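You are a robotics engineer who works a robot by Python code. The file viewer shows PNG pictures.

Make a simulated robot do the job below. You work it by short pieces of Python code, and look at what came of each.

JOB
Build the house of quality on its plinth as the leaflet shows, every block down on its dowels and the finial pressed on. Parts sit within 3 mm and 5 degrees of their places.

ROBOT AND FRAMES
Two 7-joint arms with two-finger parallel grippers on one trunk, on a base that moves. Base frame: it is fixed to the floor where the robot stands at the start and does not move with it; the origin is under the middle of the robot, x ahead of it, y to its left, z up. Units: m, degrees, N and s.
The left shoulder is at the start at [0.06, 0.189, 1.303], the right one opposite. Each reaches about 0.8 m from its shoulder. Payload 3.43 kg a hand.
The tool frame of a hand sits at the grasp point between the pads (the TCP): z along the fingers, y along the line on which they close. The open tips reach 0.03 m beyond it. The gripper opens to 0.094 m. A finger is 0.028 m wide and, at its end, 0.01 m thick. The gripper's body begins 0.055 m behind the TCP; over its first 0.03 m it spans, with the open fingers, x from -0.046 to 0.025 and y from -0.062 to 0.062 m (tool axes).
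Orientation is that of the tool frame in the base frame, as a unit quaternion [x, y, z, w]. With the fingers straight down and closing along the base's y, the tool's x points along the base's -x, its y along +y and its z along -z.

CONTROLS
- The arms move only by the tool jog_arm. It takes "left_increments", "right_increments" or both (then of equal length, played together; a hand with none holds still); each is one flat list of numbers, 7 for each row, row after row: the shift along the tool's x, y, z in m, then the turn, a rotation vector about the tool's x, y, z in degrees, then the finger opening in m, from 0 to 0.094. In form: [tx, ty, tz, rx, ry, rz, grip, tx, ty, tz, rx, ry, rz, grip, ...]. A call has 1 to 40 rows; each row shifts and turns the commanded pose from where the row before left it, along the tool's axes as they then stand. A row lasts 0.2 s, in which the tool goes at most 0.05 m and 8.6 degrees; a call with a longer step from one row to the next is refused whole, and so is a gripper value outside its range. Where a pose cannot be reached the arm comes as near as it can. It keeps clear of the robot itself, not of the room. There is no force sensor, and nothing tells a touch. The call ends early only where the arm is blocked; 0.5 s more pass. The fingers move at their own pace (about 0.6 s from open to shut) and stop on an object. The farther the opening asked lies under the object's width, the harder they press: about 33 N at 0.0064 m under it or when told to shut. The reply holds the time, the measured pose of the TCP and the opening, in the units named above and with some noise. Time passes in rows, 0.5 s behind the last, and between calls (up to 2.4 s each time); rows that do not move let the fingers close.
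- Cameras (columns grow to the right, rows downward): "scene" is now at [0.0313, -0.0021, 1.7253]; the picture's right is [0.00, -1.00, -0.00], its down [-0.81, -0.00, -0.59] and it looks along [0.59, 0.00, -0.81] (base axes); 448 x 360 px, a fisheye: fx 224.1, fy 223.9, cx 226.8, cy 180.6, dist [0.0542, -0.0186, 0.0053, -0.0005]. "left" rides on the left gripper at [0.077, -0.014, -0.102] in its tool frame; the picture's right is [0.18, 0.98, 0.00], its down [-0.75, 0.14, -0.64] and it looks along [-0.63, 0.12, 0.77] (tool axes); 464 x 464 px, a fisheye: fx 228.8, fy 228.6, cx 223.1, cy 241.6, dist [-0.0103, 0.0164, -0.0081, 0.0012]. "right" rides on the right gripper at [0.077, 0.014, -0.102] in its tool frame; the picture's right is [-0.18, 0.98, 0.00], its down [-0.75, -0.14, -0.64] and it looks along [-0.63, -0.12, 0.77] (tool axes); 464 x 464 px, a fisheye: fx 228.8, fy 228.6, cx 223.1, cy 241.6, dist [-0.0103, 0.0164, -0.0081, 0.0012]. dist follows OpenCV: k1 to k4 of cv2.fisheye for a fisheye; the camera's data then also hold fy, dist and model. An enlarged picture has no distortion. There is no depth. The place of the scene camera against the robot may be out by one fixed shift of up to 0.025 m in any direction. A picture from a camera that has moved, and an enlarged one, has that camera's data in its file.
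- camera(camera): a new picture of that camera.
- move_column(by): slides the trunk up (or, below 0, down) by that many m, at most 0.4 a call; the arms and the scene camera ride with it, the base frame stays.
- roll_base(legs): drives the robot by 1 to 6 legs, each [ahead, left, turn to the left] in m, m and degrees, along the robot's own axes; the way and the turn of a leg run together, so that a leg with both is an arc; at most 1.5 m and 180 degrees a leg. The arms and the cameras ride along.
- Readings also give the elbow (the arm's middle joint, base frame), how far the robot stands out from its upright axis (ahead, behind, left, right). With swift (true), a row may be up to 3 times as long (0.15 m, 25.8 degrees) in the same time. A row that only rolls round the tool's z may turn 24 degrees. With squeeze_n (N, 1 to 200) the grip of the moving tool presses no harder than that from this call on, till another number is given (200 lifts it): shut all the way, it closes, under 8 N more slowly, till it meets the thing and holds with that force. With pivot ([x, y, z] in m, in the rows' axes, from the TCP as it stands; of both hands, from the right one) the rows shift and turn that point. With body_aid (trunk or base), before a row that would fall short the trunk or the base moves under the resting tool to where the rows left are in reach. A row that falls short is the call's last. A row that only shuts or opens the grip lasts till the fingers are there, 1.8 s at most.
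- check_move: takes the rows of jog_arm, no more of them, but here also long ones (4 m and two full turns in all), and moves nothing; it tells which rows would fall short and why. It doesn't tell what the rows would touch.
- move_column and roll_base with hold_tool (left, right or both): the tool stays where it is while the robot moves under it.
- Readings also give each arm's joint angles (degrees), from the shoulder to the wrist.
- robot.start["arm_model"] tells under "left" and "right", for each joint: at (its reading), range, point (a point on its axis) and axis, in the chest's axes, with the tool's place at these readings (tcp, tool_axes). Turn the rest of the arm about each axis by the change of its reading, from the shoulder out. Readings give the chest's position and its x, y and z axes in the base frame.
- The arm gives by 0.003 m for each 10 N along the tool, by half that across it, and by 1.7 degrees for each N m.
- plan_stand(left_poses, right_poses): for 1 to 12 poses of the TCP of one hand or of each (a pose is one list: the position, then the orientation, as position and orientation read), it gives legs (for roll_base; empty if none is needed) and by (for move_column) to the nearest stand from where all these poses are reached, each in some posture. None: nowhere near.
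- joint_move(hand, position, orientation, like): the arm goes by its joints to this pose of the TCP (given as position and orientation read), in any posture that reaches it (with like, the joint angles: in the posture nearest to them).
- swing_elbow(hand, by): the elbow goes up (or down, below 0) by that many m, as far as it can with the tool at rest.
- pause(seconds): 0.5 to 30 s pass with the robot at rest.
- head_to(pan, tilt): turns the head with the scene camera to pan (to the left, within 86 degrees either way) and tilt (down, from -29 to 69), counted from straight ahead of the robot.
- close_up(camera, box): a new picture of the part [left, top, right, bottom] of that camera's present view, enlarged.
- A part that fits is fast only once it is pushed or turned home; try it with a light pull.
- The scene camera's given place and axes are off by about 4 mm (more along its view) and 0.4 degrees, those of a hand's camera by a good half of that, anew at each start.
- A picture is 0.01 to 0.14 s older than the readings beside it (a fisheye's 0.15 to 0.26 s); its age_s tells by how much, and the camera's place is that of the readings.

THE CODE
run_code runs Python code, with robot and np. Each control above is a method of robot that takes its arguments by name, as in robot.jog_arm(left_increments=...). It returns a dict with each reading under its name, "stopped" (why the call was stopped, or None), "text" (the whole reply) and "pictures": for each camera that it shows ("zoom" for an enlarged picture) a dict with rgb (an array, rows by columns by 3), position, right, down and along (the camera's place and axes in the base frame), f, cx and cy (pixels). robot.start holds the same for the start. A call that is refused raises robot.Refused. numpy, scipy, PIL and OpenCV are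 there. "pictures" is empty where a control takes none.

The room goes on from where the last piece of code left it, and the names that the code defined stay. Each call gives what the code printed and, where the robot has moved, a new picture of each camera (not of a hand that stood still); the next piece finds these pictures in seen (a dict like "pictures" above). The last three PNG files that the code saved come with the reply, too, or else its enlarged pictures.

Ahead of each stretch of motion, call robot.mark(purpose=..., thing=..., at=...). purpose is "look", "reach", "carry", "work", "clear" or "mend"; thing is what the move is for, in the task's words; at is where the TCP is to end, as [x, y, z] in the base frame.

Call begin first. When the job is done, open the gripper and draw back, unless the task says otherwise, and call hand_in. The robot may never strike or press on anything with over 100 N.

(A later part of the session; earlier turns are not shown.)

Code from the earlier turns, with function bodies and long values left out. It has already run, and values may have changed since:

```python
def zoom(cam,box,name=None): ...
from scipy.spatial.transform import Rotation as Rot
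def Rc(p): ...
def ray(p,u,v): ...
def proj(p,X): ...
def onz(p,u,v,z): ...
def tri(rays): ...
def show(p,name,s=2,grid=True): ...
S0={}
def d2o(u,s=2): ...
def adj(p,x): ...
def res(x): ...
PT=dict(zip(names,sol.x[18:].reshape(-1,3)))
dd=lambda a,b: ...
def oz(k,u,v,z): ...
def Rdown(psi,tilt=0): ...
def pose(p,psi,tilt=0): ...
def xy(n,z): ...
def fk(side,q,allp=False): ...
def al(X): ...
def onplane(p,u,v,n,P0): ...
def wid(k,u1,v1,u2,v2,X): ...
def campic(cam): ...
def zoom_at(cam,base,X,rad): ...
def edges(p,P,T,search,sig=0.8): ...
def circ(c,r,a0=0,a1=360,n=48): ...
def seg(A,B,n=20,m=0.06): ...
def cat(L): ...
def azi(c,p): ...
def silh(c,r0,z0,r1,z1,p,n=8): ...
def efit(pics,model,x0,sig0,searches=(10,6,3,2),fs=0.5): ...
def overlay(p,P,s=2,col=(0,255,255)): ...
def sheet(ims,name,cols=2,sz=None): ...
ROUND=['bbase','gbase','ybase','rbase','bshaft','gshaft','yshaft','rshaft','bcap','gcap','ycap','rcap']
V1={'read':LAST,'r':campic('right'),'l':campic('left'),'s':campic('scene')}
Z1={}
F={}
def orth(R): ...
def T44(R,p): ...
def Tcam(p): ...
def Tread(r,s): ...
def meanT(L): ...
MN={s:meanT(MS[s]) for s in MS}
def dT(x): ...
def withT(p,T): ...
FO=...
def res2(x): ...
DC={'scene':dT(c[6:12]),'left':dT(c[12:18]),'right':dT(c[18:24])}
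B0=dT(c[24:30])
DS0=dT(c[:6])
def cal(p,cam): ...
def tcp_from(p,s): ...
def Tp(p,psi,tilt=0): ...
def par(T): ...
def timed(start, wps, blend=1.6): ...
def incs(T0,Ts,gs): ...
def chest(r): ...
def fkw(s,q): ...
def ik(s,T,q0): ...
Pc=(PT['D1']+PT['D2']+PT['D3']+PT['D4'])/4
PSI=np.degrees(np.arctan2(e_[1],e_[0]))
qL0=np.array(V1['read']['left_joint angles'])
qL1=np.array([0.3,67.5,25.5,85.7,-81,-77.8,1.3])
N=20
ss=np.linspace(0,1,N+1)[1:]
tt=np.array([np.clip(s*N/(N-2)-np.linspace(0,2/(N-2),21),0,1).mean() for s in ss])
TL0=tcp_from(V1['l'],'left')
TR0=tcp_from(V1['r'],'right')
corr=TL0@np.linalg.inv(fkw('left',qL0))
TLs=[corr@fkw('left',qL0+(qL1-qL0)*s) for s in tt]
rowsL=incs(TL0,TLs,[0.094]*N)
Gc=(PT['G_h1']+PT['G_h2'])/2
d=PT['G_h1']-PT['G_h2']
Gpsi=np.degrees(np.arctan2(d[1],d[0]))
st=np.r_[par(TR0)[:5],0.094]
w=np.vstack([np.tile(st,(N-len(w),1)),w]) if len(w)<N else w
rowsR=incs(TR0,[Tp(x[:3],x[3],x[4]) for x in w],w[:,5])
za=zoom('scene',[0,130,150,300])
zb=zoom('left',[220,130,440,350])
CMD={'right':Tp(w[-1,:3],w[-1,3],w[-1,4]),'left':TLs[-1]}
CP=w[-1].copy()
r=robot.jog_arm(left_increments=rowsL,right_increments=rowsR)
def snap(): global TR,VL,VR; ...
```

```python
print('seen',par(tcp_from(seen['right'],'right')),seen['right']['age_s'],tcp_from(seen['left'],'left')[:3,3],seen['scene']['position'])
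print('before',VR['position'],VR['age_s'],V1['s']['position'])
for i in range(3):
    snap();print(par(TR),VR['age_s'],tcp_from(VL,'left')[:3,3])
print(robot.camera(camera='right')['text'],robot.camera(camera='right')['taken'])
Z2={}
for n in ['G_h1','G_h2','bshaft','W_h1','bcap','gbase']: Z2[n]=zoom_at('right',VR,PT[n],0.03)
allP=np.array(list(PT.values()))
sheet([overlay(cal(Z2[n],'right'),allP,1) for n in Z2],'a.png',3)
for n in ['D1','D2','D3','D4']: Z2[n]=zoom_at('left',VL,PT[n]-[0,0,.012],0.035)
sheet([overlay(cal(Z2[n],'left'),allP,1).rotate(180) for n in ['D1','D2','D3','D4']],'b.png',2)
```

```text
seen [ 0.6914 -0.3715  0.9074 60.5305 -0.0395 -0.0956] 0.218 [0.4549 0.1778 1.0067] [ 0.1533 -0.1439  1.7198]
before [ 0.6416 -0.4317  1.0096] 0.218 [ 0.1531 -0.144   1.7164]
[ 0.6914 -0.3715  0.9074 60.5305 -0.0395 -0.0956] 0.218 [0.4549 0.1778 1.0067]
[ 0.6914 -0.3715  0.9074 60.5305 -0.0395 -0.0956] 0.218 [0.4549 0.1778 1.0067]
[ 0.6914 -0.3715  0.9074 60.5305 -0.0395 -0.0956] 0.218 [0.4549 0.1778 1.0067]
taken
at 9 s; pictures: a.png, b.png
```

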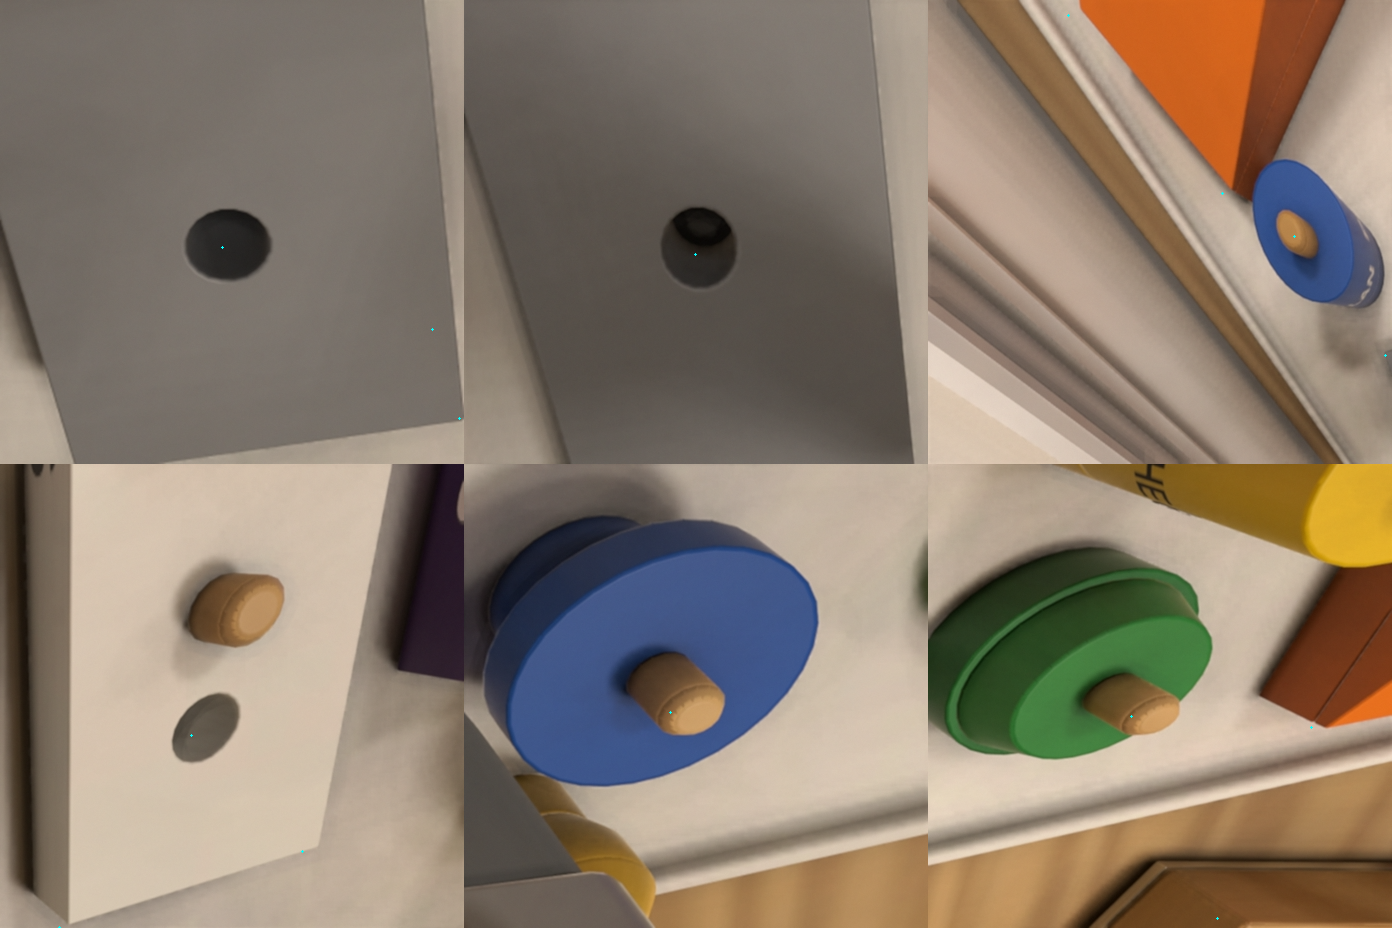

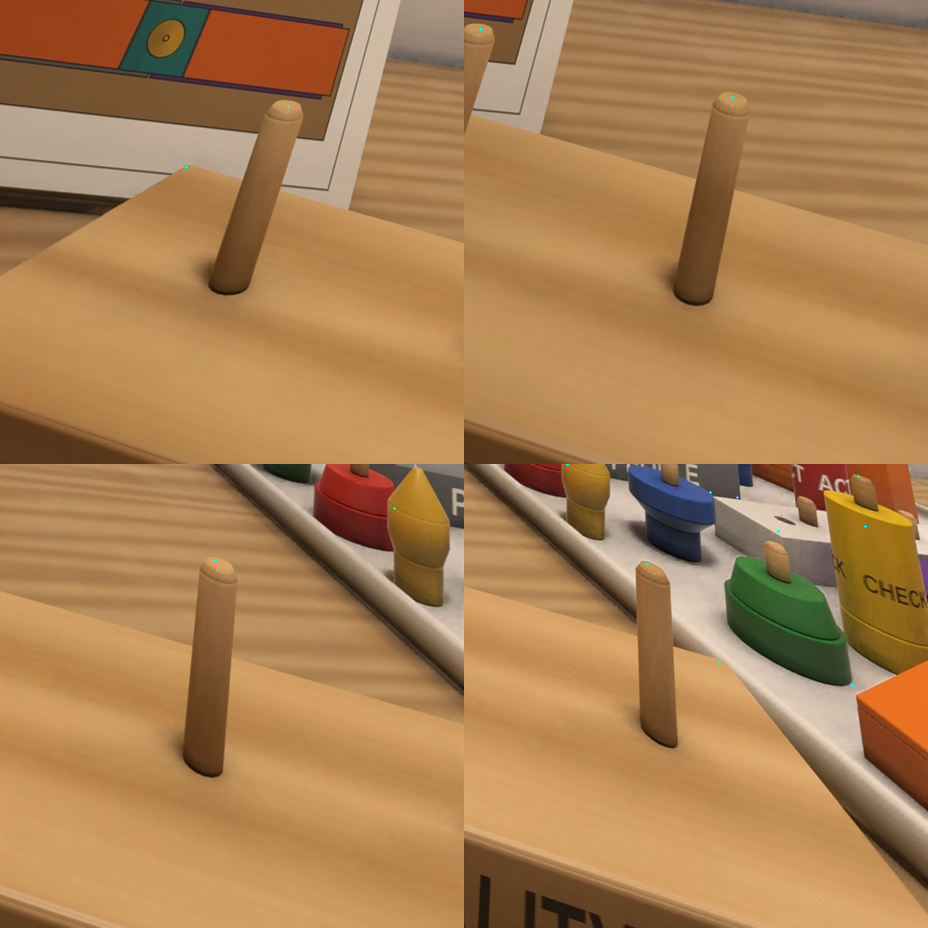

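```python
DM=dict(rd=.0048,rt=.0032,ch=.0022,Ld=.011,bR1=.024,bh1=.010,bR2=.0218,bR3=.0178,bH=.022,sR=.0178,sH=.054,cR=.024,ch1=.019,cH=.0275,cRs=.0155,rh=.0057)
def m_dowel(c,ztop,zbot,p,D=DM,foot=True):
    a=azi(np.array([c[0],c[1],0]),p);C=lambda z:[c[0],c[1],z]
    L=[silh(c,D['rd'],zbot,D['rd'],ztop-D['ch'],p,10 if ztop-zbot>.02 else 6),circ(C(ztop),D['rt'],a+130,a+230,6),circ(C(ztop-D['ch']),D['rd'],a-70,a+70,8)]
    if foot: L.append(circ(C(zbot),D['rd'],a-70,a+70,8))
    return cat(L)
def m_round(kind,c,z0,p,D=DM):
    a=azi(np.array([c[0],c[1],0]),p);C=lambda z:[c[0],c[1],z0+z]
    if kind=='base':
        H=D['bH'];L=[circ(C(H),D['bR3'],0,360,48),circ(C(D['bh1']),D['bR1'],a-100,a+100,36),circ(C(0),D['bR1'],a-75,a+75,24),silh(c,D['bR1'],z0,D['bR1'],z0+D['bh1'],p,4)]
    elif kind=='shaft':
        H=D['sH'];L=[circ(C(H),D['sR'],0,360,48),circ(C(0),D['sR'],a-75,a+75,24),silh(c,D['sR'],z0,D['sR'],z0+H,p,12)]
    else:
        H=D['cH'];L=[circ(C(H),D['cR'],0,360,60),circ(C(D['ch1']),D['cR'],a-80,a+80,24),silh(c,D['cR'],z0+D['ch1'],D['cR'],z0+H,p,4),circ(C(0),D['cRs'],a-50,a+50,10)]
    return cat(L+[m_dowel(c,z0+H+D['Ld'],z0+H,p,D)])
ZT=0.8076
for n in ['gbase','bcap','yshaft','fin']: Z2['l'+n]=zoom_at('left',VL,PT[n]-[0,0,.02],0.04)
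def dimfit(kind,items,keys):
    pics=[p for n,p in items];idx={id(p):i for i,p in enumerate(pics)};nk=len(keys)
    def shifted(x,p):
        i=idx[id(p)];o=x[nk+3*i:nk+3*i+3];n=items[i][0];D=dict(DM);D.update(zip(keys,x[:nk]))
        if kind=='dowel': return m_dowel(PT[n]+o,0.8268+D['PL']+o[2],0.8268+o[2],p,D)
        return m_round(kind,PT[n]+o,ZT+o[2],p,D)
    x,q=efit(pics,shifted,[DM[k] for k in keys]+[0]*3*len(pics),[.001]*nk+[.0007]*3*len(pics),searches=(14,8,4,3,2))
    print(kind,dict(zip(keys,(x[:nk]*1000).round(2))),q);print((x[nk:].reshape(-1,3)*1000).round(2).tolist())
    DM.update(zip(keys,x[:nk]));return [overlay(p,shifted(x,p)[0],1) for p in pics]
DM['PL']=.0377
cR=lambda p:cal(p,'right');cL=lambda p:cal(p,'left')
ims=dimfit('dowel',[(n,cL(Z2[n])) for n in['D1','D2','D3','D4']],['rd','rt','ch','PL'])[1:3]
ims+=dimfit('base',[('gbase',cR(Z1['gbase'])),('rbase',cR(Z1['rbase'])),('gbase',cR(Z2['gbase'])),('gbase',cL(Z2['lgbase']))],['bR1','bh1','bR3','bH','Ld'])
ims+=dimfit('shaft',[('bshaft',cR(Z1['bshaft'])),('yshaft',cR(Z1['yshaft'])),('yshaft',cL(Z2['lyshaft']))],['sR','sH','Ld'])
ims+=dimfit('cap',[('gcap',cR(Z1['gcap'])),('bcap',cR(Z1['bcap'])),('bcap',cR(Z2['bcap'])),('bcap',cL(Z2['lbcap']))],['cR','ch1','cH','cRs','Ld'])
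sheet(ims[:6],'a.png',3);sheet(ims[6:]+[overlay(Z2['lfin'],None,1).rotate(180)],'b.png',4)
```

```text
dowel {'rd': np.float64(4.97), 'rt': np.float64(3.32), 'ch': np.float64(2.11), 'PL': np.float64(36.42)} {'n': 168, 'inl': 0.9940476190476191, 'med': 0.07159460943764678}
[[0.41, 0.11, 1.26], [-0.01, -0.59, 1.13], [-1.01, -0.83, 1.01], [-0.71, -2.13, 0.75]]
base {'bR1': np.float64(23.88), 'bh1': np.float64(13.2), 'bR3': np.float64(17.84), 'bH': np.float64(24.04), 'Ld': np.float64(12.13)} {'n': 570, 'inl': 0.7543859649122807, 'med': 0.3628283649846629}
[[0.02, 0.17, 0.26], [-0.4, -0.4, -1.6], [-1.98, -0.05, 0.45], [-1.56, -0.21, -3.2]]
shaft {'sR': np.float64(17.86), 'sH': np.float64(55.4), 'Ld': np.float64(13.94)} {'n': 365, 'inl': 0.8027397260273973, 'med': 0.33004659065402414}
[[0.45, 0.76, -0.11], [0.65, -0.15, -0.33], [-2.68, 4.23, -1.81]]
cap {'cR': np.float64(23.9), 'ch1': np.float64(19.83), 'cH': np.float64(30.04), 'cRs': np.float64(14.91), 'Ld': np.float64(12.16)} {'n': 516, 'inl': 0.8062015503875969, 'med': 0.2789252180510304}
[[0.41, -0.31, -3.01], [-0.18, 0.74, -3.79], [-2.33, -0.08, 0.04], [-2.05, 0.1, -3.05]]
at 9 s; pictures: a.png, b.png
```

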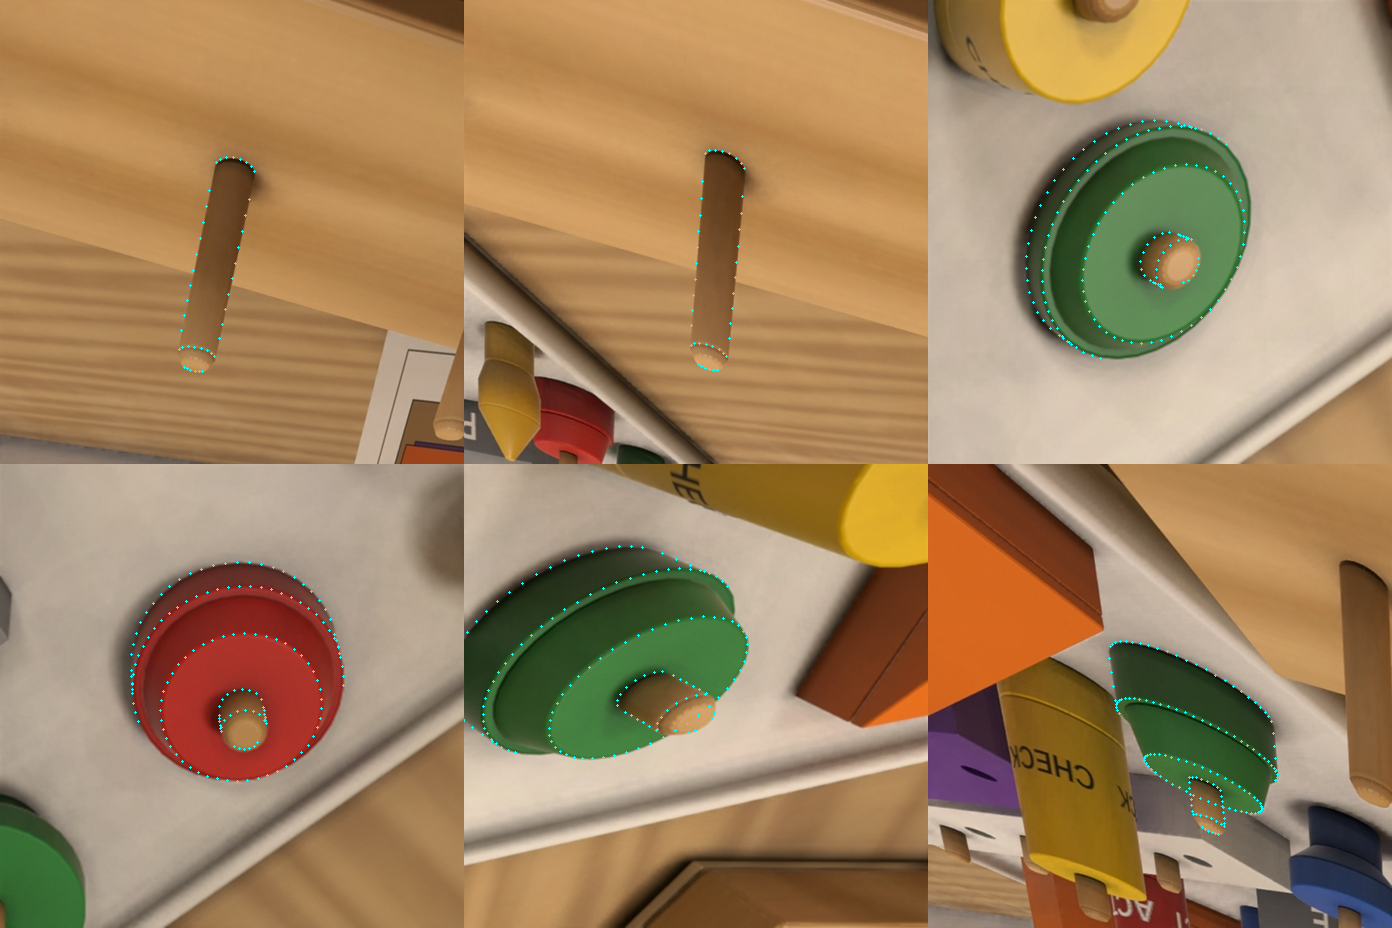

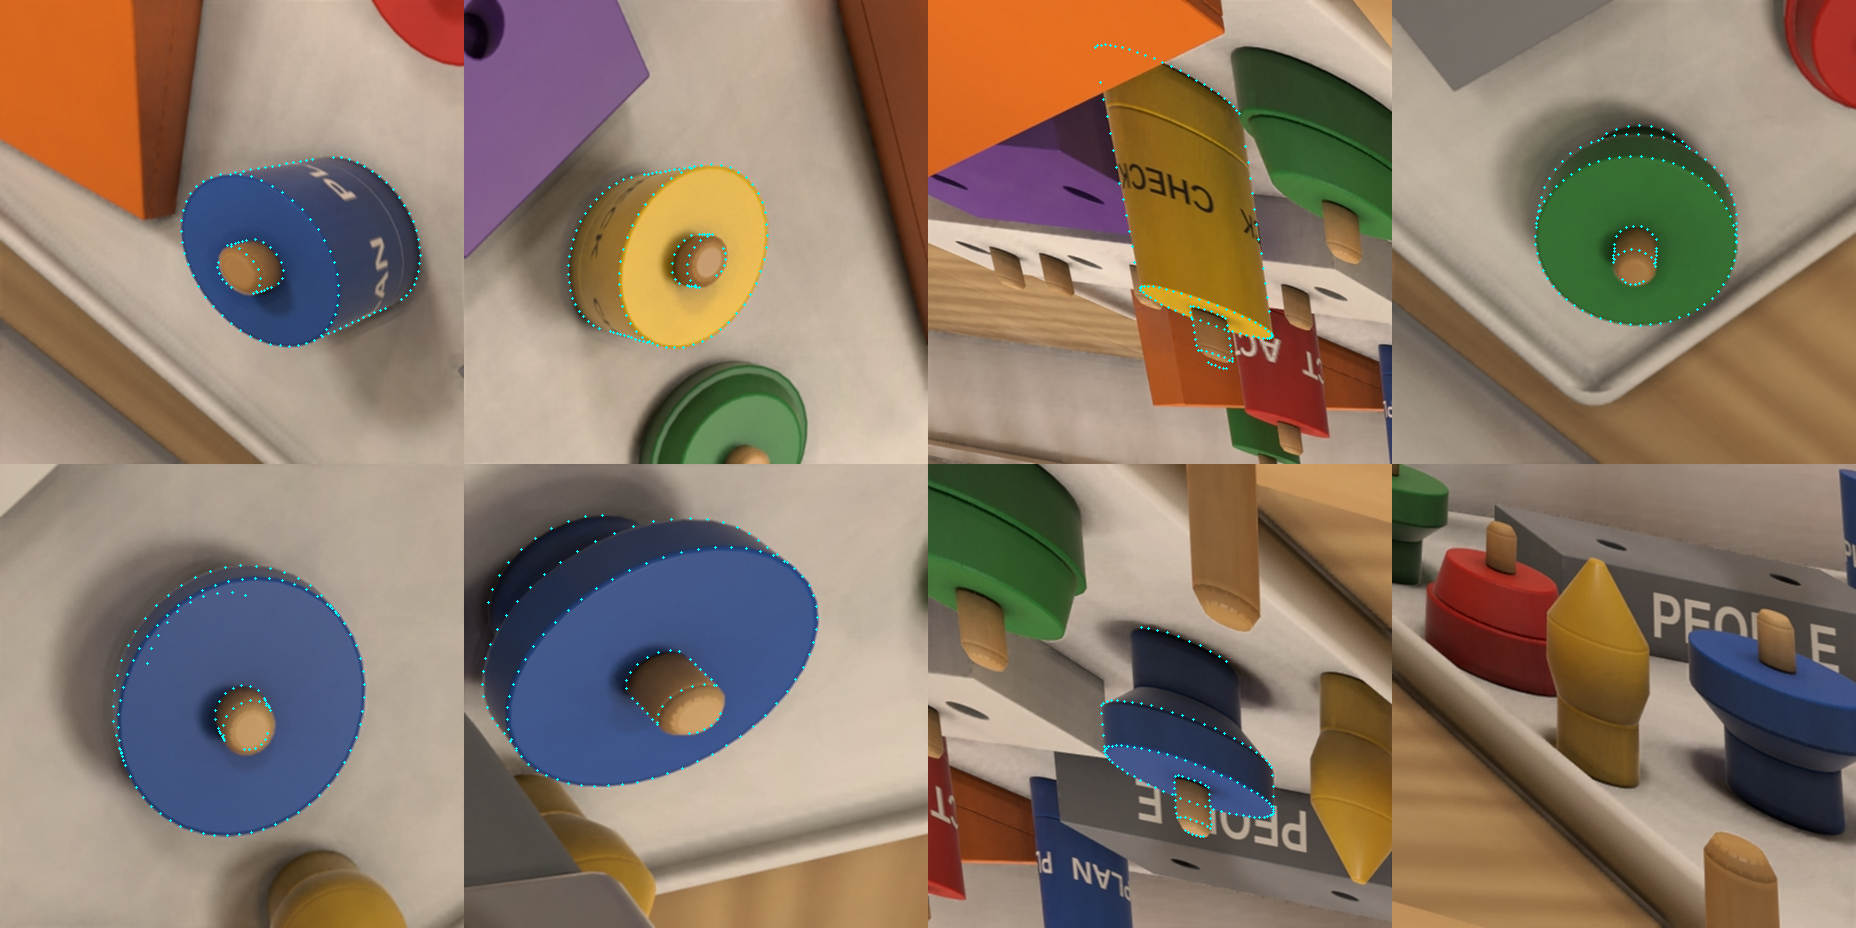

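```python
DM.update(rd=.00497,rt=.0033,ch=.0021,Ld=.012,bR1=.024,bh1=.013,bR3=.018,bH=.024,sR=.018,sH=.056,cR=.024,ch1=.020,cH=.030,cRs=.015,rh=.0058,
 fL=.141,fW=.056,fH=.024,wL=.280,wW=.049,wH=.020,pitch=.072,wd1=.050,wd2=.090,PL=.0365,pL=.309,pW=.109,
 gL=.123,gW=.049,gh=.054,gl=.015,kL=.049,kW=.049,kh=.057,kH=.064,kT=.024)
def prism(prof,W,cp,n=14,skipbottom=False):
    # convex profile in (x,z), extruded along y; visible edges only
    prof=np.array(prof,float);m=len(prof);cen=prof.mean(0);vis=[];L=[]
    for i in range(m):
        A,B=prof[i],prof[(i+1)%m];nn=np.array([B[1]-A[1],A[0]-B[0]]);nn*=np.sign(nn@(A-cen));vis.append(nn@(cp[[0,2]]-A)>0)
    vy={1:cp[1]>W/2,-1:cp[1]<-W/2};V=[]
    P=lambda a,s:[a[0],s*W/2,a[1]]
    for i in range(m):
        A,B=prof[i],prof[(i+1)%m]
        L.append(seg(P(A,-1),P(A,1),n));V+=[vis[i] or vis[i-1]]*n
        for s in(1,-1):
            k=n*3 if abs(B[0]-A[0])>0.09 else (n if abs(B[0]-A[0])>0.01 or abs(B[1]-A[1])>.035 else 6)
            L.append(seg(P(A,s),P(B,s),k,0.04));V+=[vis[i] or vy[s]]*k
    return L,V
def local(kind,cp,D):
    p={'position':cp};L=[];V=[]
    def add(x,v=True): L.append(x);V.extend([v]*len(x[0]))
    if kind in('base','shaft','cap'): add(m_round(kind,[0,0],0,p,D))
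    elif kind=='dowel': add(m_dowel([0,0],D['PL'],0,p,D))
    elif kind=='plinth':
        for k in(1.5,.5,-.5,-1.5): add(m_dowel([k*D['pitch'],0],D['PL'],0,p,D))
    elif kind=='found':
        a,h=D['fL']/2,D['fH'];L,V=prism([(-a,0),(a,0),(a,h),(-a,h)],D['fW'],cp)
        for k in(.5,-.5): add(circ([k*D['pitch'],0,h],D['rh'],0,360,32),cp[2]>h)
    elif kind=='beam':
        a,h=D['wL']/2,D['wH'];L,V=prism([(-a,0),(a,0),(a,h),(-a,h)],D['wW'],cp,20)
        for k in(1.5,.5,-.5,-1.5): add(circ([k*D['pitch'],0,h],D['rh'],0,360,32),cp[2]>h)
        for x in(-D['wd2'],-D['wd1'],0,D['wd1'],D['wd2']): add(m_dowel([x,0],h+D['Ld'],h,p,D))
    elif kind=='gable':   # origin under the middle, low end at +x
        a=D['gL']/2;L,V=prism([(-a,0),(a,0),(a,D['gl']),(-a,D['gh'])],D['gW'],cp)
    elif kind=='key':
        a=D['kL']/2;t=D['kT']/2;L,V=prism([(-a,0),(a,0),(a,D['kh']),(t,D['kH']),(-t,D['kH']),(-a,D['kh'])],D['kW'],cp)
        add(m_dowel([0,0],D['kH']+D['Ld'],D['kH'],p,D))
    P,T=cat(L);return P,T,np.array(V,bool)
def Tobj(x,y,z,psi): return T44(Rot.from_euler('z',psi,degrees=True).as_matrix(),[x,y,z])
def wmodel(kind,T,p,D=None):
    cp=T[:3,:3].T@(p['position']-T[:3,3]);P,Tn,V=local(kind,cp,D or DM)
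    return P@T[:3,:3].T+T[:3,3],Tn@T[:3,:3].T,V
def pert(T,x): return T44(Rot.from_rotvec(x[3:6]).as_matrix()@T[:3,:3],T[:3,3]+x[:3])
def ofit(kind,T,pics,sig=(.002,.002,.002,1e-5,1e-5,.01),searches=(14,8,4,2.5),keep=None):
    Vs={}
    for p in pics:
        P,_,V=wmodel(kind,T,p)
        if keep is not None: V=V&keep((P-T[:3,3])@T[:3,:3],p)
        Vs[id(p)]=V
    def m(x,p):
        P,Tn,_=wmodel(kind,pert(T,x),p);V=Vs[id(p)];return P[V],Tn[V]
    x,q=efit(pics,m,np.zeros(6),sig,searches);return pert(T,x),q
def ov(p,items,s=1):
    P=[]
    for kind,T in items:
        a,_,V=wmodel(kind,T,p);P.append(a[V])
    return overlay(p,np.vstack(P),s)
def yawof(a,b): d=a-b;return np.degrees(np.arctan2(d[1],d[0]))
ZT=0.8055
OB={n:(n[1:],[PT[n][0],PT[n][1],0.]) for n in ROUND}
OB['G']=('found',[*((PT['G_h1']+PT['G_h2'])/2)[:2],yawof(PT['G_h1'],PT['G_h2'])])
OB['U']=('found',[*((PT['U_h1']+PT['U_h2'])/2)[:2],yawof(PT['U_h1'],PT['U_h2'])])
OB['W']=('beam',[*((PT['W_h1']+PT['W_h4'])/2)[:2],yawof(PT['W_h1'],PT['W_h4'])])
OB['O1']=('gable',[*((PT['O1_hn']+PT['O1_hf']+PT['O1_ln']+PT['O1_lf'])/4)[:2],yawof(PT['O1_ln']+PT['O1_lf'],PT['O1_hn']+PT['O1_hf'])])
o2=(PT['O2_h1']+PT['O2_h2']+PT['O2_l1']+PT['O2_l2'])/4+[-0.004,0.005,0]
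OB['O2']=('gable',[*o2[:2],yawof(PT['O2_l1']+PT['O2_l2'],PT['O2_h1']+PT['O2_h2'])])
OB['key']=('key',[*PT['key'][:2],yawof(PT['K_nl']+PT['K_fl'],PT['K_nr']+PT['K_fr'])])
OB['P']=('plinth',[Pc[0],Pc[1],PSI]);ZP=0.8278
def TO(n): k,v=OB[n];return Tobj(v[0],v[1],ZP if n=='P' else ZT,v[2])
c0s=lambda p:withT(p,B0@Tcam(p)@DS0)
c0r=lambda p:withT(p,B0@Tcam(p)@DC['right'])
sheet([ov(c0s(S0['sB']),[(OB[n][0],TO(n)) for n in OB],2),ov(c0r(S0['rA']),[(OB[n][0],TO(n)) for n in OB],2)],'a.png',2)
Z2['G']=zoom_at('right',VR,Gc,0.075);Z2['W']=zoom_at('right',VR,PT['W_h1']+[-.01,-.03,0],0.06)
sheet([ov(cR(Z2['G']),[(OB[n][0],TO(n)) for n in OB],2),ov(c0s(S0['sC']),[(OB[n][0],TO(n)) for n in OB],2)],'b.png',2)
```

```text
at 9 s; pictures: a.png, b.png
```

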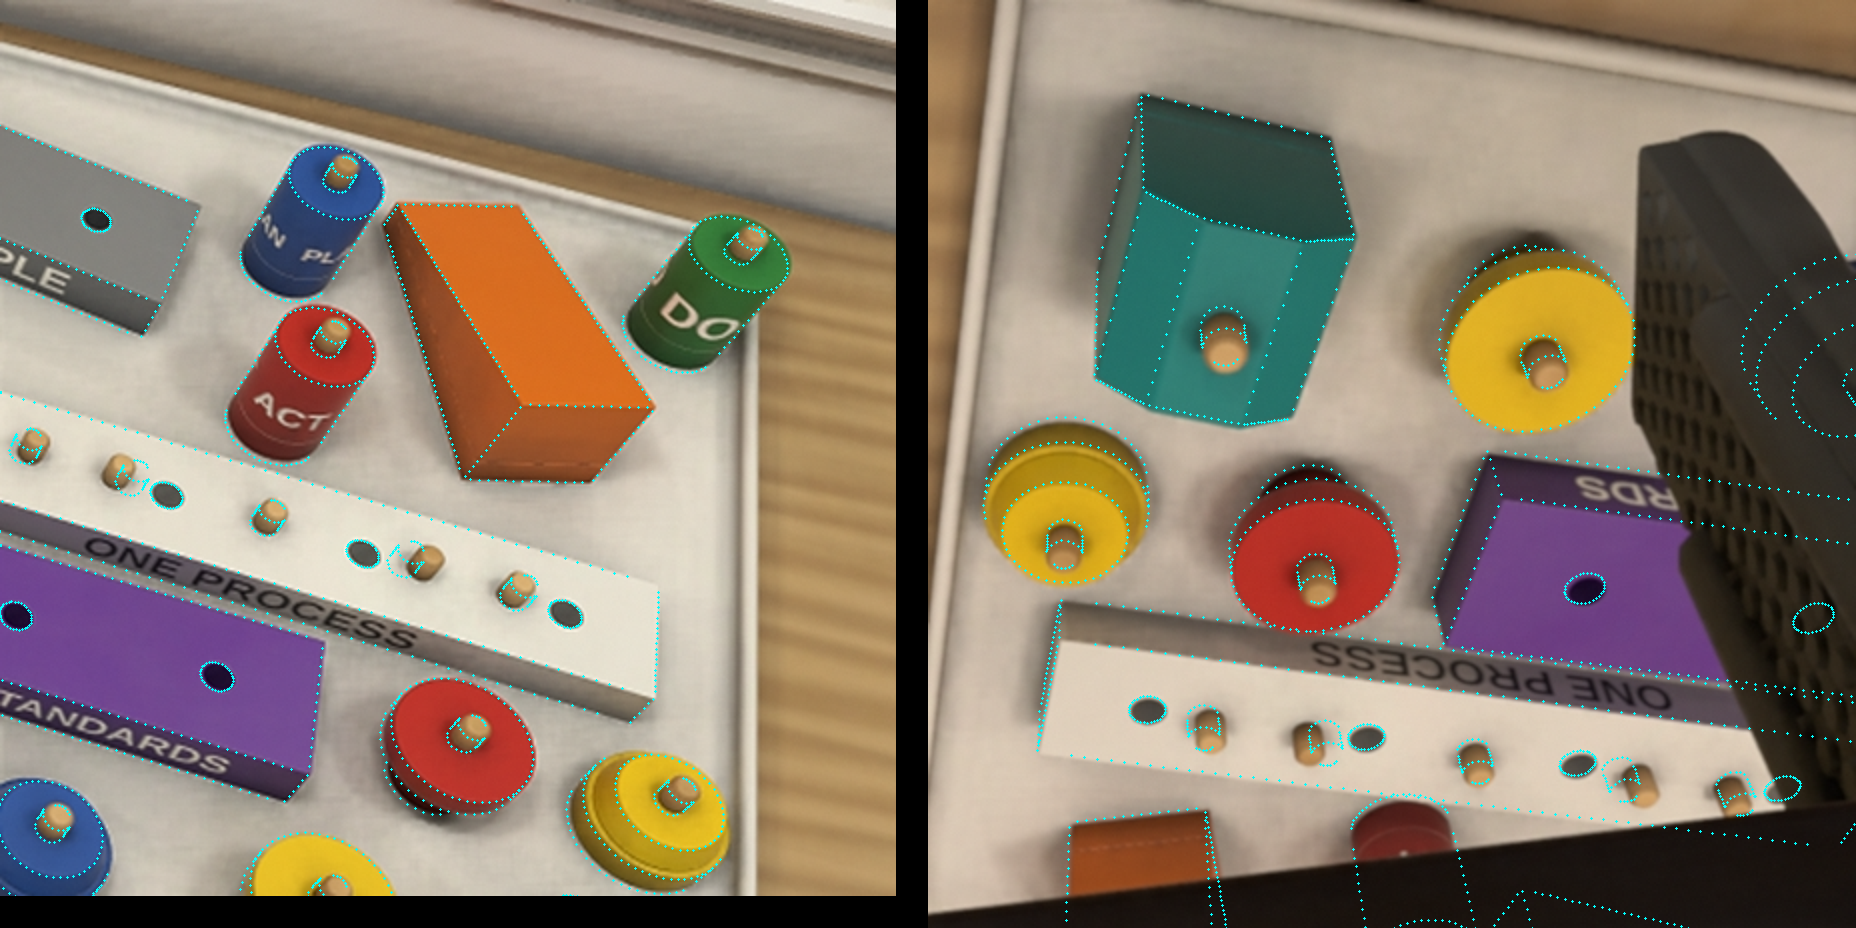

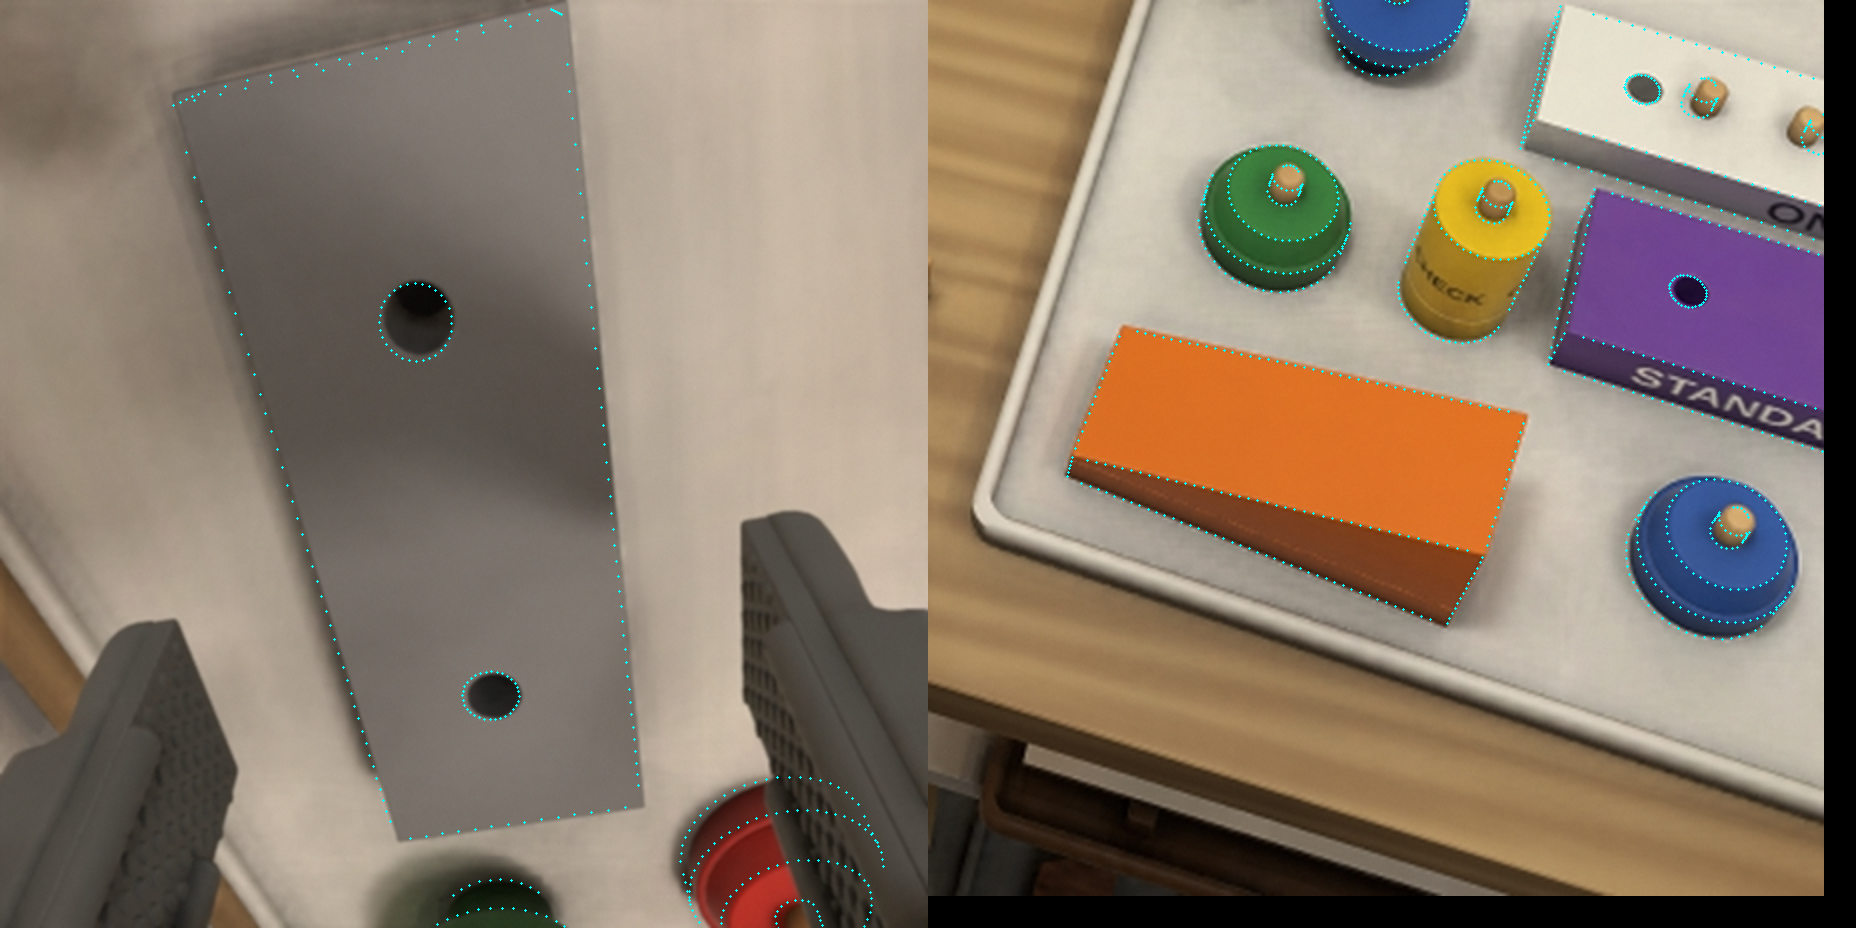

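```python
import time
DM.update(wd1=.057,wd2=.089,fL=.142,wL=.279,kT=.020)
KD={'base':['bR1','bh1','bR3','bH','Ld','rd'],'shaft':['sR','sH','Ld','rd'],'cap':['cR','ch1','cH','cRs','Ld','rd'],'plinth':['pitch','PL','rd','rt','ch'],'found':['fL','fW','fH','pitch','rh'],'beam':['wL','wW','wH','pitch','rh','wd1','wd2','Ld','rd'],'gable':['gL','gW','gh','gl'],'key':['kL','kW','kh','kH','kT','Ld']}
X={};PR={}   # values and priors (mean, sigma)
def addv(k,v,m,s): X[k]=np.atleast_1d(np.array(v,float));PR[k]=(np.atleast_1d(np.array(m,float)),np.atleast_1d(np.array(s,float)))
def v6(T): return np.r_[T[:3,3],Rot.from_matrix(T[:3,:3]).as_rotvec()]
for s in('left','right'): addv('m'+s,v6(DC[s]),np.zeros(6),[.002]*3+[np.radians(.2)]*3)
addv('mscene0',v6(DS0),np.zeros(6),[.02]*3+[.01]*3);addv('mscene',v6(DC['scene']),np.zeros(6),[.02]*3+[.01]*3)
addv('B0',v6(B0),np.zeros(6),[.002,.002,.0003,1e-4,1e-4,.002])
addv('ZT',ZT,ZT,.01);addv('ZP',ZP,ZP,.01);addv('duv',[0,0],[0,0],[.5,.5]);addv('fing',[.0137,.0478,.0293],[.013,.0475,.030],[.003,.001,.0005])
for k in DM: addv(k,DM[k],DM[k],.002)
for n in OB: addv('o'+n,OB[n][1],OB[n][1],[.01,.01,3 if n not in ROUND else 1e-3])
BL=[]
def camT(b,Xv):
    T=b['T']@dT(Xv['m'+b['cam']]+Xv[b['stop']]);return dT(Xv['B0'])@T if b['old'] else T
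def objT(n,Xv): v=Xv['o'+n];return Tobj(v[0],v[1],Xv['ZP' if n=='P' else 'ZT'][0],v[2])
def bres(b,Xv):
    if b['n']=='fing':
        f=Xv['fing'];q=withT(b['p'],MN[b['cam']]@dT(Xv['m'+b['cam']]));return (proj(q,[b['sx']*f[0],b['sy']*f[1],f[2]])[0]-b['uv'])/3
    q=withT(b['p'],camT(b,Xv));D={k:Xv[k][0] for k in DM}
    P=wmodel(OB[b['n']][0],objT(b['n'],Xv),q,D)[0][b['i']]
    return ((proj(q,P)+Xv['duv']-b['e'])*b['nn']).sum(1)*b['w']
for s,k,u,v,sx,sy in FO: BL.append(dict(n='fing',cam=s,p=F[k],uv=np.array([u,v]),sx=sx,sy=sy,keys=['fing','m'+s]))
def addpic(p,cam,stop,old=False,objs=None,se=(12,7,4,2.5),ssig=.0005):
    stop='s'+cam+str(stop)
    if stop not in X: addv(stop,np.zeros(6),np.zeros(6),[ssig]*3+[np.radians(.05)]*3)
    b0=dict(p={k:v for k,v in p.items() if k!='rgb'},T=Tcam(p),cam=cam,stop=stop,old=old);q=withT(p,camT(b0,X));H,W=p['rgb'].shape[:2];out=[]
    for n in (objs or OB):
        kind=OB[n][0];T=objT(n,X);P,Tn,V=wmodel(kind,T,q)
        if ((P-q['position'])@q['along']).min()<0.02: continue
        uv=proj(q,P);ins=V&(uv>4).all(1)&(uv<W-5).all(1)
        if ins.sum()<(0.6*V.sum() if n in ROUND else 35): continue
        T2,qq=ofit(kind,T,[q],(.001,.001,.001,1e-5,1e-5,.003),se)
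        P,Tn,V=wmodel(kind,T2,q);e,nn,ok,bb=edges(q,P,Tn,2.5);r=((proj(q,P)-e)*nn).sum(1);g=V&ok&(abs(r)<1.3)
        if g.sum()<0.55*ins.sum() or g.sum()<25 or np.linalg.norm(T2[:3,3]-T[:3,3])>0.004: continue
        i=np.where(g)[0];BL.append(dict(b0,n=n,i=i,e=e[i],nn=nn[i],w=min(1,np.sqrt(25/len(i)))/0.5,keys=['m'+cam,stop,'o'+n,'ZP' if n=='P' else 'ZT','duv']+KD[kind]+(['B0'] if old else [])));out.append(n)
    return out
def solve(it=3,fixed=()):
    ks=[k for k in X if k not in fixed];off=dict(zip(ks,np.r_[0,np.cumsum([len(X[k]) for k in ks])]));N=sum(len(X[k]) for k in ks)
    sc=np.concatenate([PR[k][1] for k in ks])
    for _ in range(it):
        A=np.eye(N);g=np.concatenate([(X[k]-PR[k][0])/PR[k][1] for k in ks]);allr=[]
        for b in BL:
            r=bres(b,X);J=[];I=[];memo={}
            for k in b['keys']:
                if k in fixed: continue
                for j in range(len(X[k])):
                    if b['n']!='fing' and k==b['stop'] and j in memo: d=memo[j]
                    else:
                        h=1e-6 if PR[k][1][j]<0.1 else 1e-3;Xv=dict(X);Xv[k]=X[k].copy();Xv[k][j]+=h;d=(bres(b,Xv)-r)/h
                        if k=='m'+b['cam']: memo[j]=d
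                    J.append(d*PR[k][1][j]);I.append(off[k]+j)
            J=np.array(J).T;rp=r/b.get('w',1);wt=1/(1+(rp/1.0)**2);b['rms']=np.sqrt(np.mean(rp**2));allr+=list(rp)
            A[np.ix_(I,I)]+=J.T@(J*wt[:,None]);g[I]+=J.T@(r*wt)
        dx=-np.linalg.solve(A,g)*sc
        for k in ks: X[k]=X[k]+dx[off[k]:off[k]+len(X[k])]
    Cv=np.sqrt(np.diag(np.linalg.inv(A)))*sc
    for k in DM: DM[k]=X[k][0]
    for s in('left','right','scene'): DC[s]=dT(X['m'+s])
    print('median px',np.median(np.abs(allr)))
    return {k:Cv[off[k]:off[k]+len(X[k])] for k in ks}
def p6(v): return np.r_[v[:3]*1000,np.degrees(v[3:])].round(2)
t0=time.time()
for k in['sA','sB','sC','sD','sP']: print(k,addpic(S0[k],'scene0',0,True,se=(5,3,2)))
for k in['lP','lB','lFin']: print(k,addpic(S0[k],'left',0,True,se=(6,4,2.5)))
print(addpic(S0['rA'],'right',0,True,['key','ycap','rcap','ybase','W'],se=(6,4,2.5)))
print(time.time()-t0)
```

```text
sA ['gbase', 'rbase', 'yshaft', 'bcap', 'gcap', 'U']
sB ['ybase', 'bshaft', 'gshaft', 'rcap', 'G', 'W']
sC ['bbase', 'gbase', 'yshaft']
sD ['bbase', 'ybase', 'ycap', 'rcap', 'W']
sP ['P']
lP ['P']
lB ['gbase', 'rbase', 'bcap', 'G']
lFin ['rbase']
['ycap', 'rcap', 'ybase', 'W']
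5.037906885147095
at 9 s; pictures: none, as the robot has not moved
```

```python
t0=time.time()
for k,o in [('gbase',['gbase']),('rbase',['rbase']),('bshaft',['bshaft']),('yshaft',['yshaft']),('gshaft',['gshaft']),('rshaft',['rshaft']),('bcap',['bcap']),('gcap',['gcap']),('bbase',['bbase','O1']),('G_h1',['G']),('G_h2',['G']),('W_h1',['W']),('W_h2',['W']),('W_h3',['W']),('U_h1',['U']),('D1',['P']),('D3',['P']),('D4',['P'])]:
    print(k,addpic(Z1[k],'right',1,objs=o),end='; ')
for k in['lD1','lD2','lD3']: print(k,addpic(Z1[k],'left',1,objs=['P']),end='; ')
print(addpic(Z1['sP'],'scene',1,objs=['P'],se=(5,3,2)),addpic(Z1['sT'],'scene',1,objs=['gshaft','O2','ybase','rcap'],se=(5,3,2)))
for k,o in [('G',['G']),('G_h1',['G']),('G_h2',['G']),('bshaft',['bshaft']),('W',['W']),('W_h1',['W']),('bcap',['bcap']),('gbase',['gbase'])]: print(k,addpic(Z2[k],'right',2,objs=o,se=(20,10,5,2.5)),end='; ')
for k,o in [('D1',['P']),('D2',['P']),('D3',['P']),('D4',['P']),('lgbase',['gbase']),('lbcap',['bcap']),('lyshaft',['yshaft'])]: print(k,addpic(Z2[k],'left',2,objs=o,se=(20,10,5,2.5)),end='; ')
print(time.time()-t0)
SD=solve(3);print(time.time()-t0)
def report():
    for k in X:
        if k[0] in'ms' and len(X[k])==6 or k=='B0': print(k,p6(X[k]),p6(SD[k]))
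    print({k:round(v*1000,2) for k,v in ((k,float(DM[k])) for k in DM)});print('ZT',X['ZT'],SD['ZT'],'ZP',X['ZP'],X['duv'],X['fing'])
report()
for n in OB: print(n,X['o'+n])
print([(b['n'],b.get('stop'),round(float(b['rms']),2)) for b in BL if b['rms']>0.8])
```

```text
gbase ['gbase']; rbase ['rbase']; bshaft ['bshaft']; yshaft ['yshaft']; gshaft []; rshaft ['rshaft']; bcap ['bcap']; gcap ['gcap']; bbase ['bbase', 'O1']; G_h1 ['G']; G_h2 ['G']; W_h1 []; W_h2 []; W_h3 ['W']; U_h1 ['U']; D1 []; D3 ['P']; D4 ['P']; lD1 ['P']; lD2 ['P']; lD3 ['P']; ['P'] ['ybase', 'rcap']
G ['G']; G_h1 ['G']; G_h2 []; bshaft ['bshaft']; W []; W_h1 []; bcap ['bcap']; gbase ['gbase']; D1 ['P']; D2 ['P']; D3 ['P']; D4 ['P']; lgbase ['gbase']; lbcap ['bcap']; lyshaft ['yshaft']; 6.83062219619751
median px 0.20828089760319943
9.721193313598633
mleft [ 0.01 -3.25 -3.44  0.02 -0.01 -0.22] [0.23 0.34 0.46 0.04 0.05 0.04]
mright [ 0.09 -1.38  3.96  0.12  0.21 -0.02] [0.22 0.33 0.52 0.04 0.04 0.04]
mscene0 [-4.94 15.71 14.5  -0.1   0.04 -0.05] [0.97 0.93 1.02 0.06 0.07 0.06]
mscene [-5.61 17.06 14.54 -0.09  0.03 -0.06] [1.95 4.33 1.1  0.27 0.12 0.07]
B0 [-1.03  1.4   0.1  -0.    0.   -0.01] [0.55 0.62 0.26 0.01 0.01 0.04]
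sscene00 [-0.    0.01  0.01 -0.    0.   -0.  ] [0.5  0.5  0.5  0.05 0.05 0.05]
sleft0 [ 0.05  0.19 -0.34 -0.01 -0.01  0.02] [0.43 0.4  0.4  0.04 0.04 0.04]
sright0 [ 0.05 -0.06  0.09  0.05 -0.01 -0.03] [0.44 0.41 0.41 0.04 0.04 0.04]
sright1 [ 0.45 -0.21 -1.41 -0.02  0.04  0.  ] [0.33 0.31 0.32 0.04 0.04 0.03]
sleft1 [ 0.01 -0.44 -0.55  0.02  0.    0.02] [0.39 0.36 0.38 0.04 0.04 0.04]
sscene1 [-0.    0.01  0.01 -0.    0.   -0.  ] [0.5  0.5  0.5  0.05 0.05 0.05]
sright2 [-0.44  0.02  1.74 -0.02 -0.01  0.03] [0.35 0.33 0.32 0.04 0.04 0.03]
sleft2 [ 0.35 -0.19  0.45 -0.    0.02 -0.04] [0.38 0.34 0.45 0.04 0.04 0.04]
{'rd': 4.94, 'rt': 3.17, 'ch': 2.11, 'Ld': 12.27, 'bR1': 23.88, 'bh1': 12.84, 'bR2': 21.8, 'bR3': 17.98, 'bH': 23.83, 'sR': 17.92, 'sH': 55.67, 'cR': 23.88, 'ch1': 19.78, 'cH': 29.8, 'cRs': 14.92, 'rh': 5.56, 'PL': 35.98, 'fL': 141.61, 'fW': 55.75, 'fH': 23.67, 'wL': 279.2, 'wW': 49.78, 'wH': 19.55, 'pitch': 71.89, 'wd1': 56.62, 'wd2': 88.53, 'pL': 309.0, 'pW': 109.0, 'gL': 123.36, 'gW': 49.56, 'gh': 54.94, 'gl': 15.62, 'kL': 49.0, 'kW': 49.0, 'kh': 57.0, 'kH': 64.0, 'kT': 20.0}
ZT [0.8054] [0.0004] ZP [0.8293] [-0.2055 -0.2419] [0.0137 0.0476 0.0302]
bbase [ 0.4125 -0.3284 -0.    ]
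gbase [ 0.532  -0.2069 -0.    ]
ybase [ 0.4231 -0.5477  0.    ]
rbase [ 0.6941 -0.2424 -0.    ]
bshaft [ 0.672  -0.4855  0.    ]
gshaft [ 0.6374 -0.6332  0.    ]
yshaft [ 0.508  -0.2647  0.    ]
rshaft [ 0.5943 -0.4609 -0.    ]
bcap [ 0.607  -0.2541  0.    ]
gcap [ 0.766  -0.2693  0.    ]
ycap [ 0.384  -0.4142 -0.    ]
rcap [ 0.4434 -0.4787 -0.    ]
G [ 0.6943 -0.3705 60.5364]
U [ 0.4834 -0.3671 69.9676]
W [ 0.5369 -0.4359 69.4313]
O1 [ 0.4399 -0.1979 66.0786]
O2 [ 0.6294 -0.5551 -1.6934]
key [ 0.3427 -0.4925 65.8268]
P [ 0.5662  0.0619 49.5347]
[('fing', None, 1.2), ('gbase', 'sright1', 1.67)]
at 9 s; pictures: none, as the robot has not moved
```

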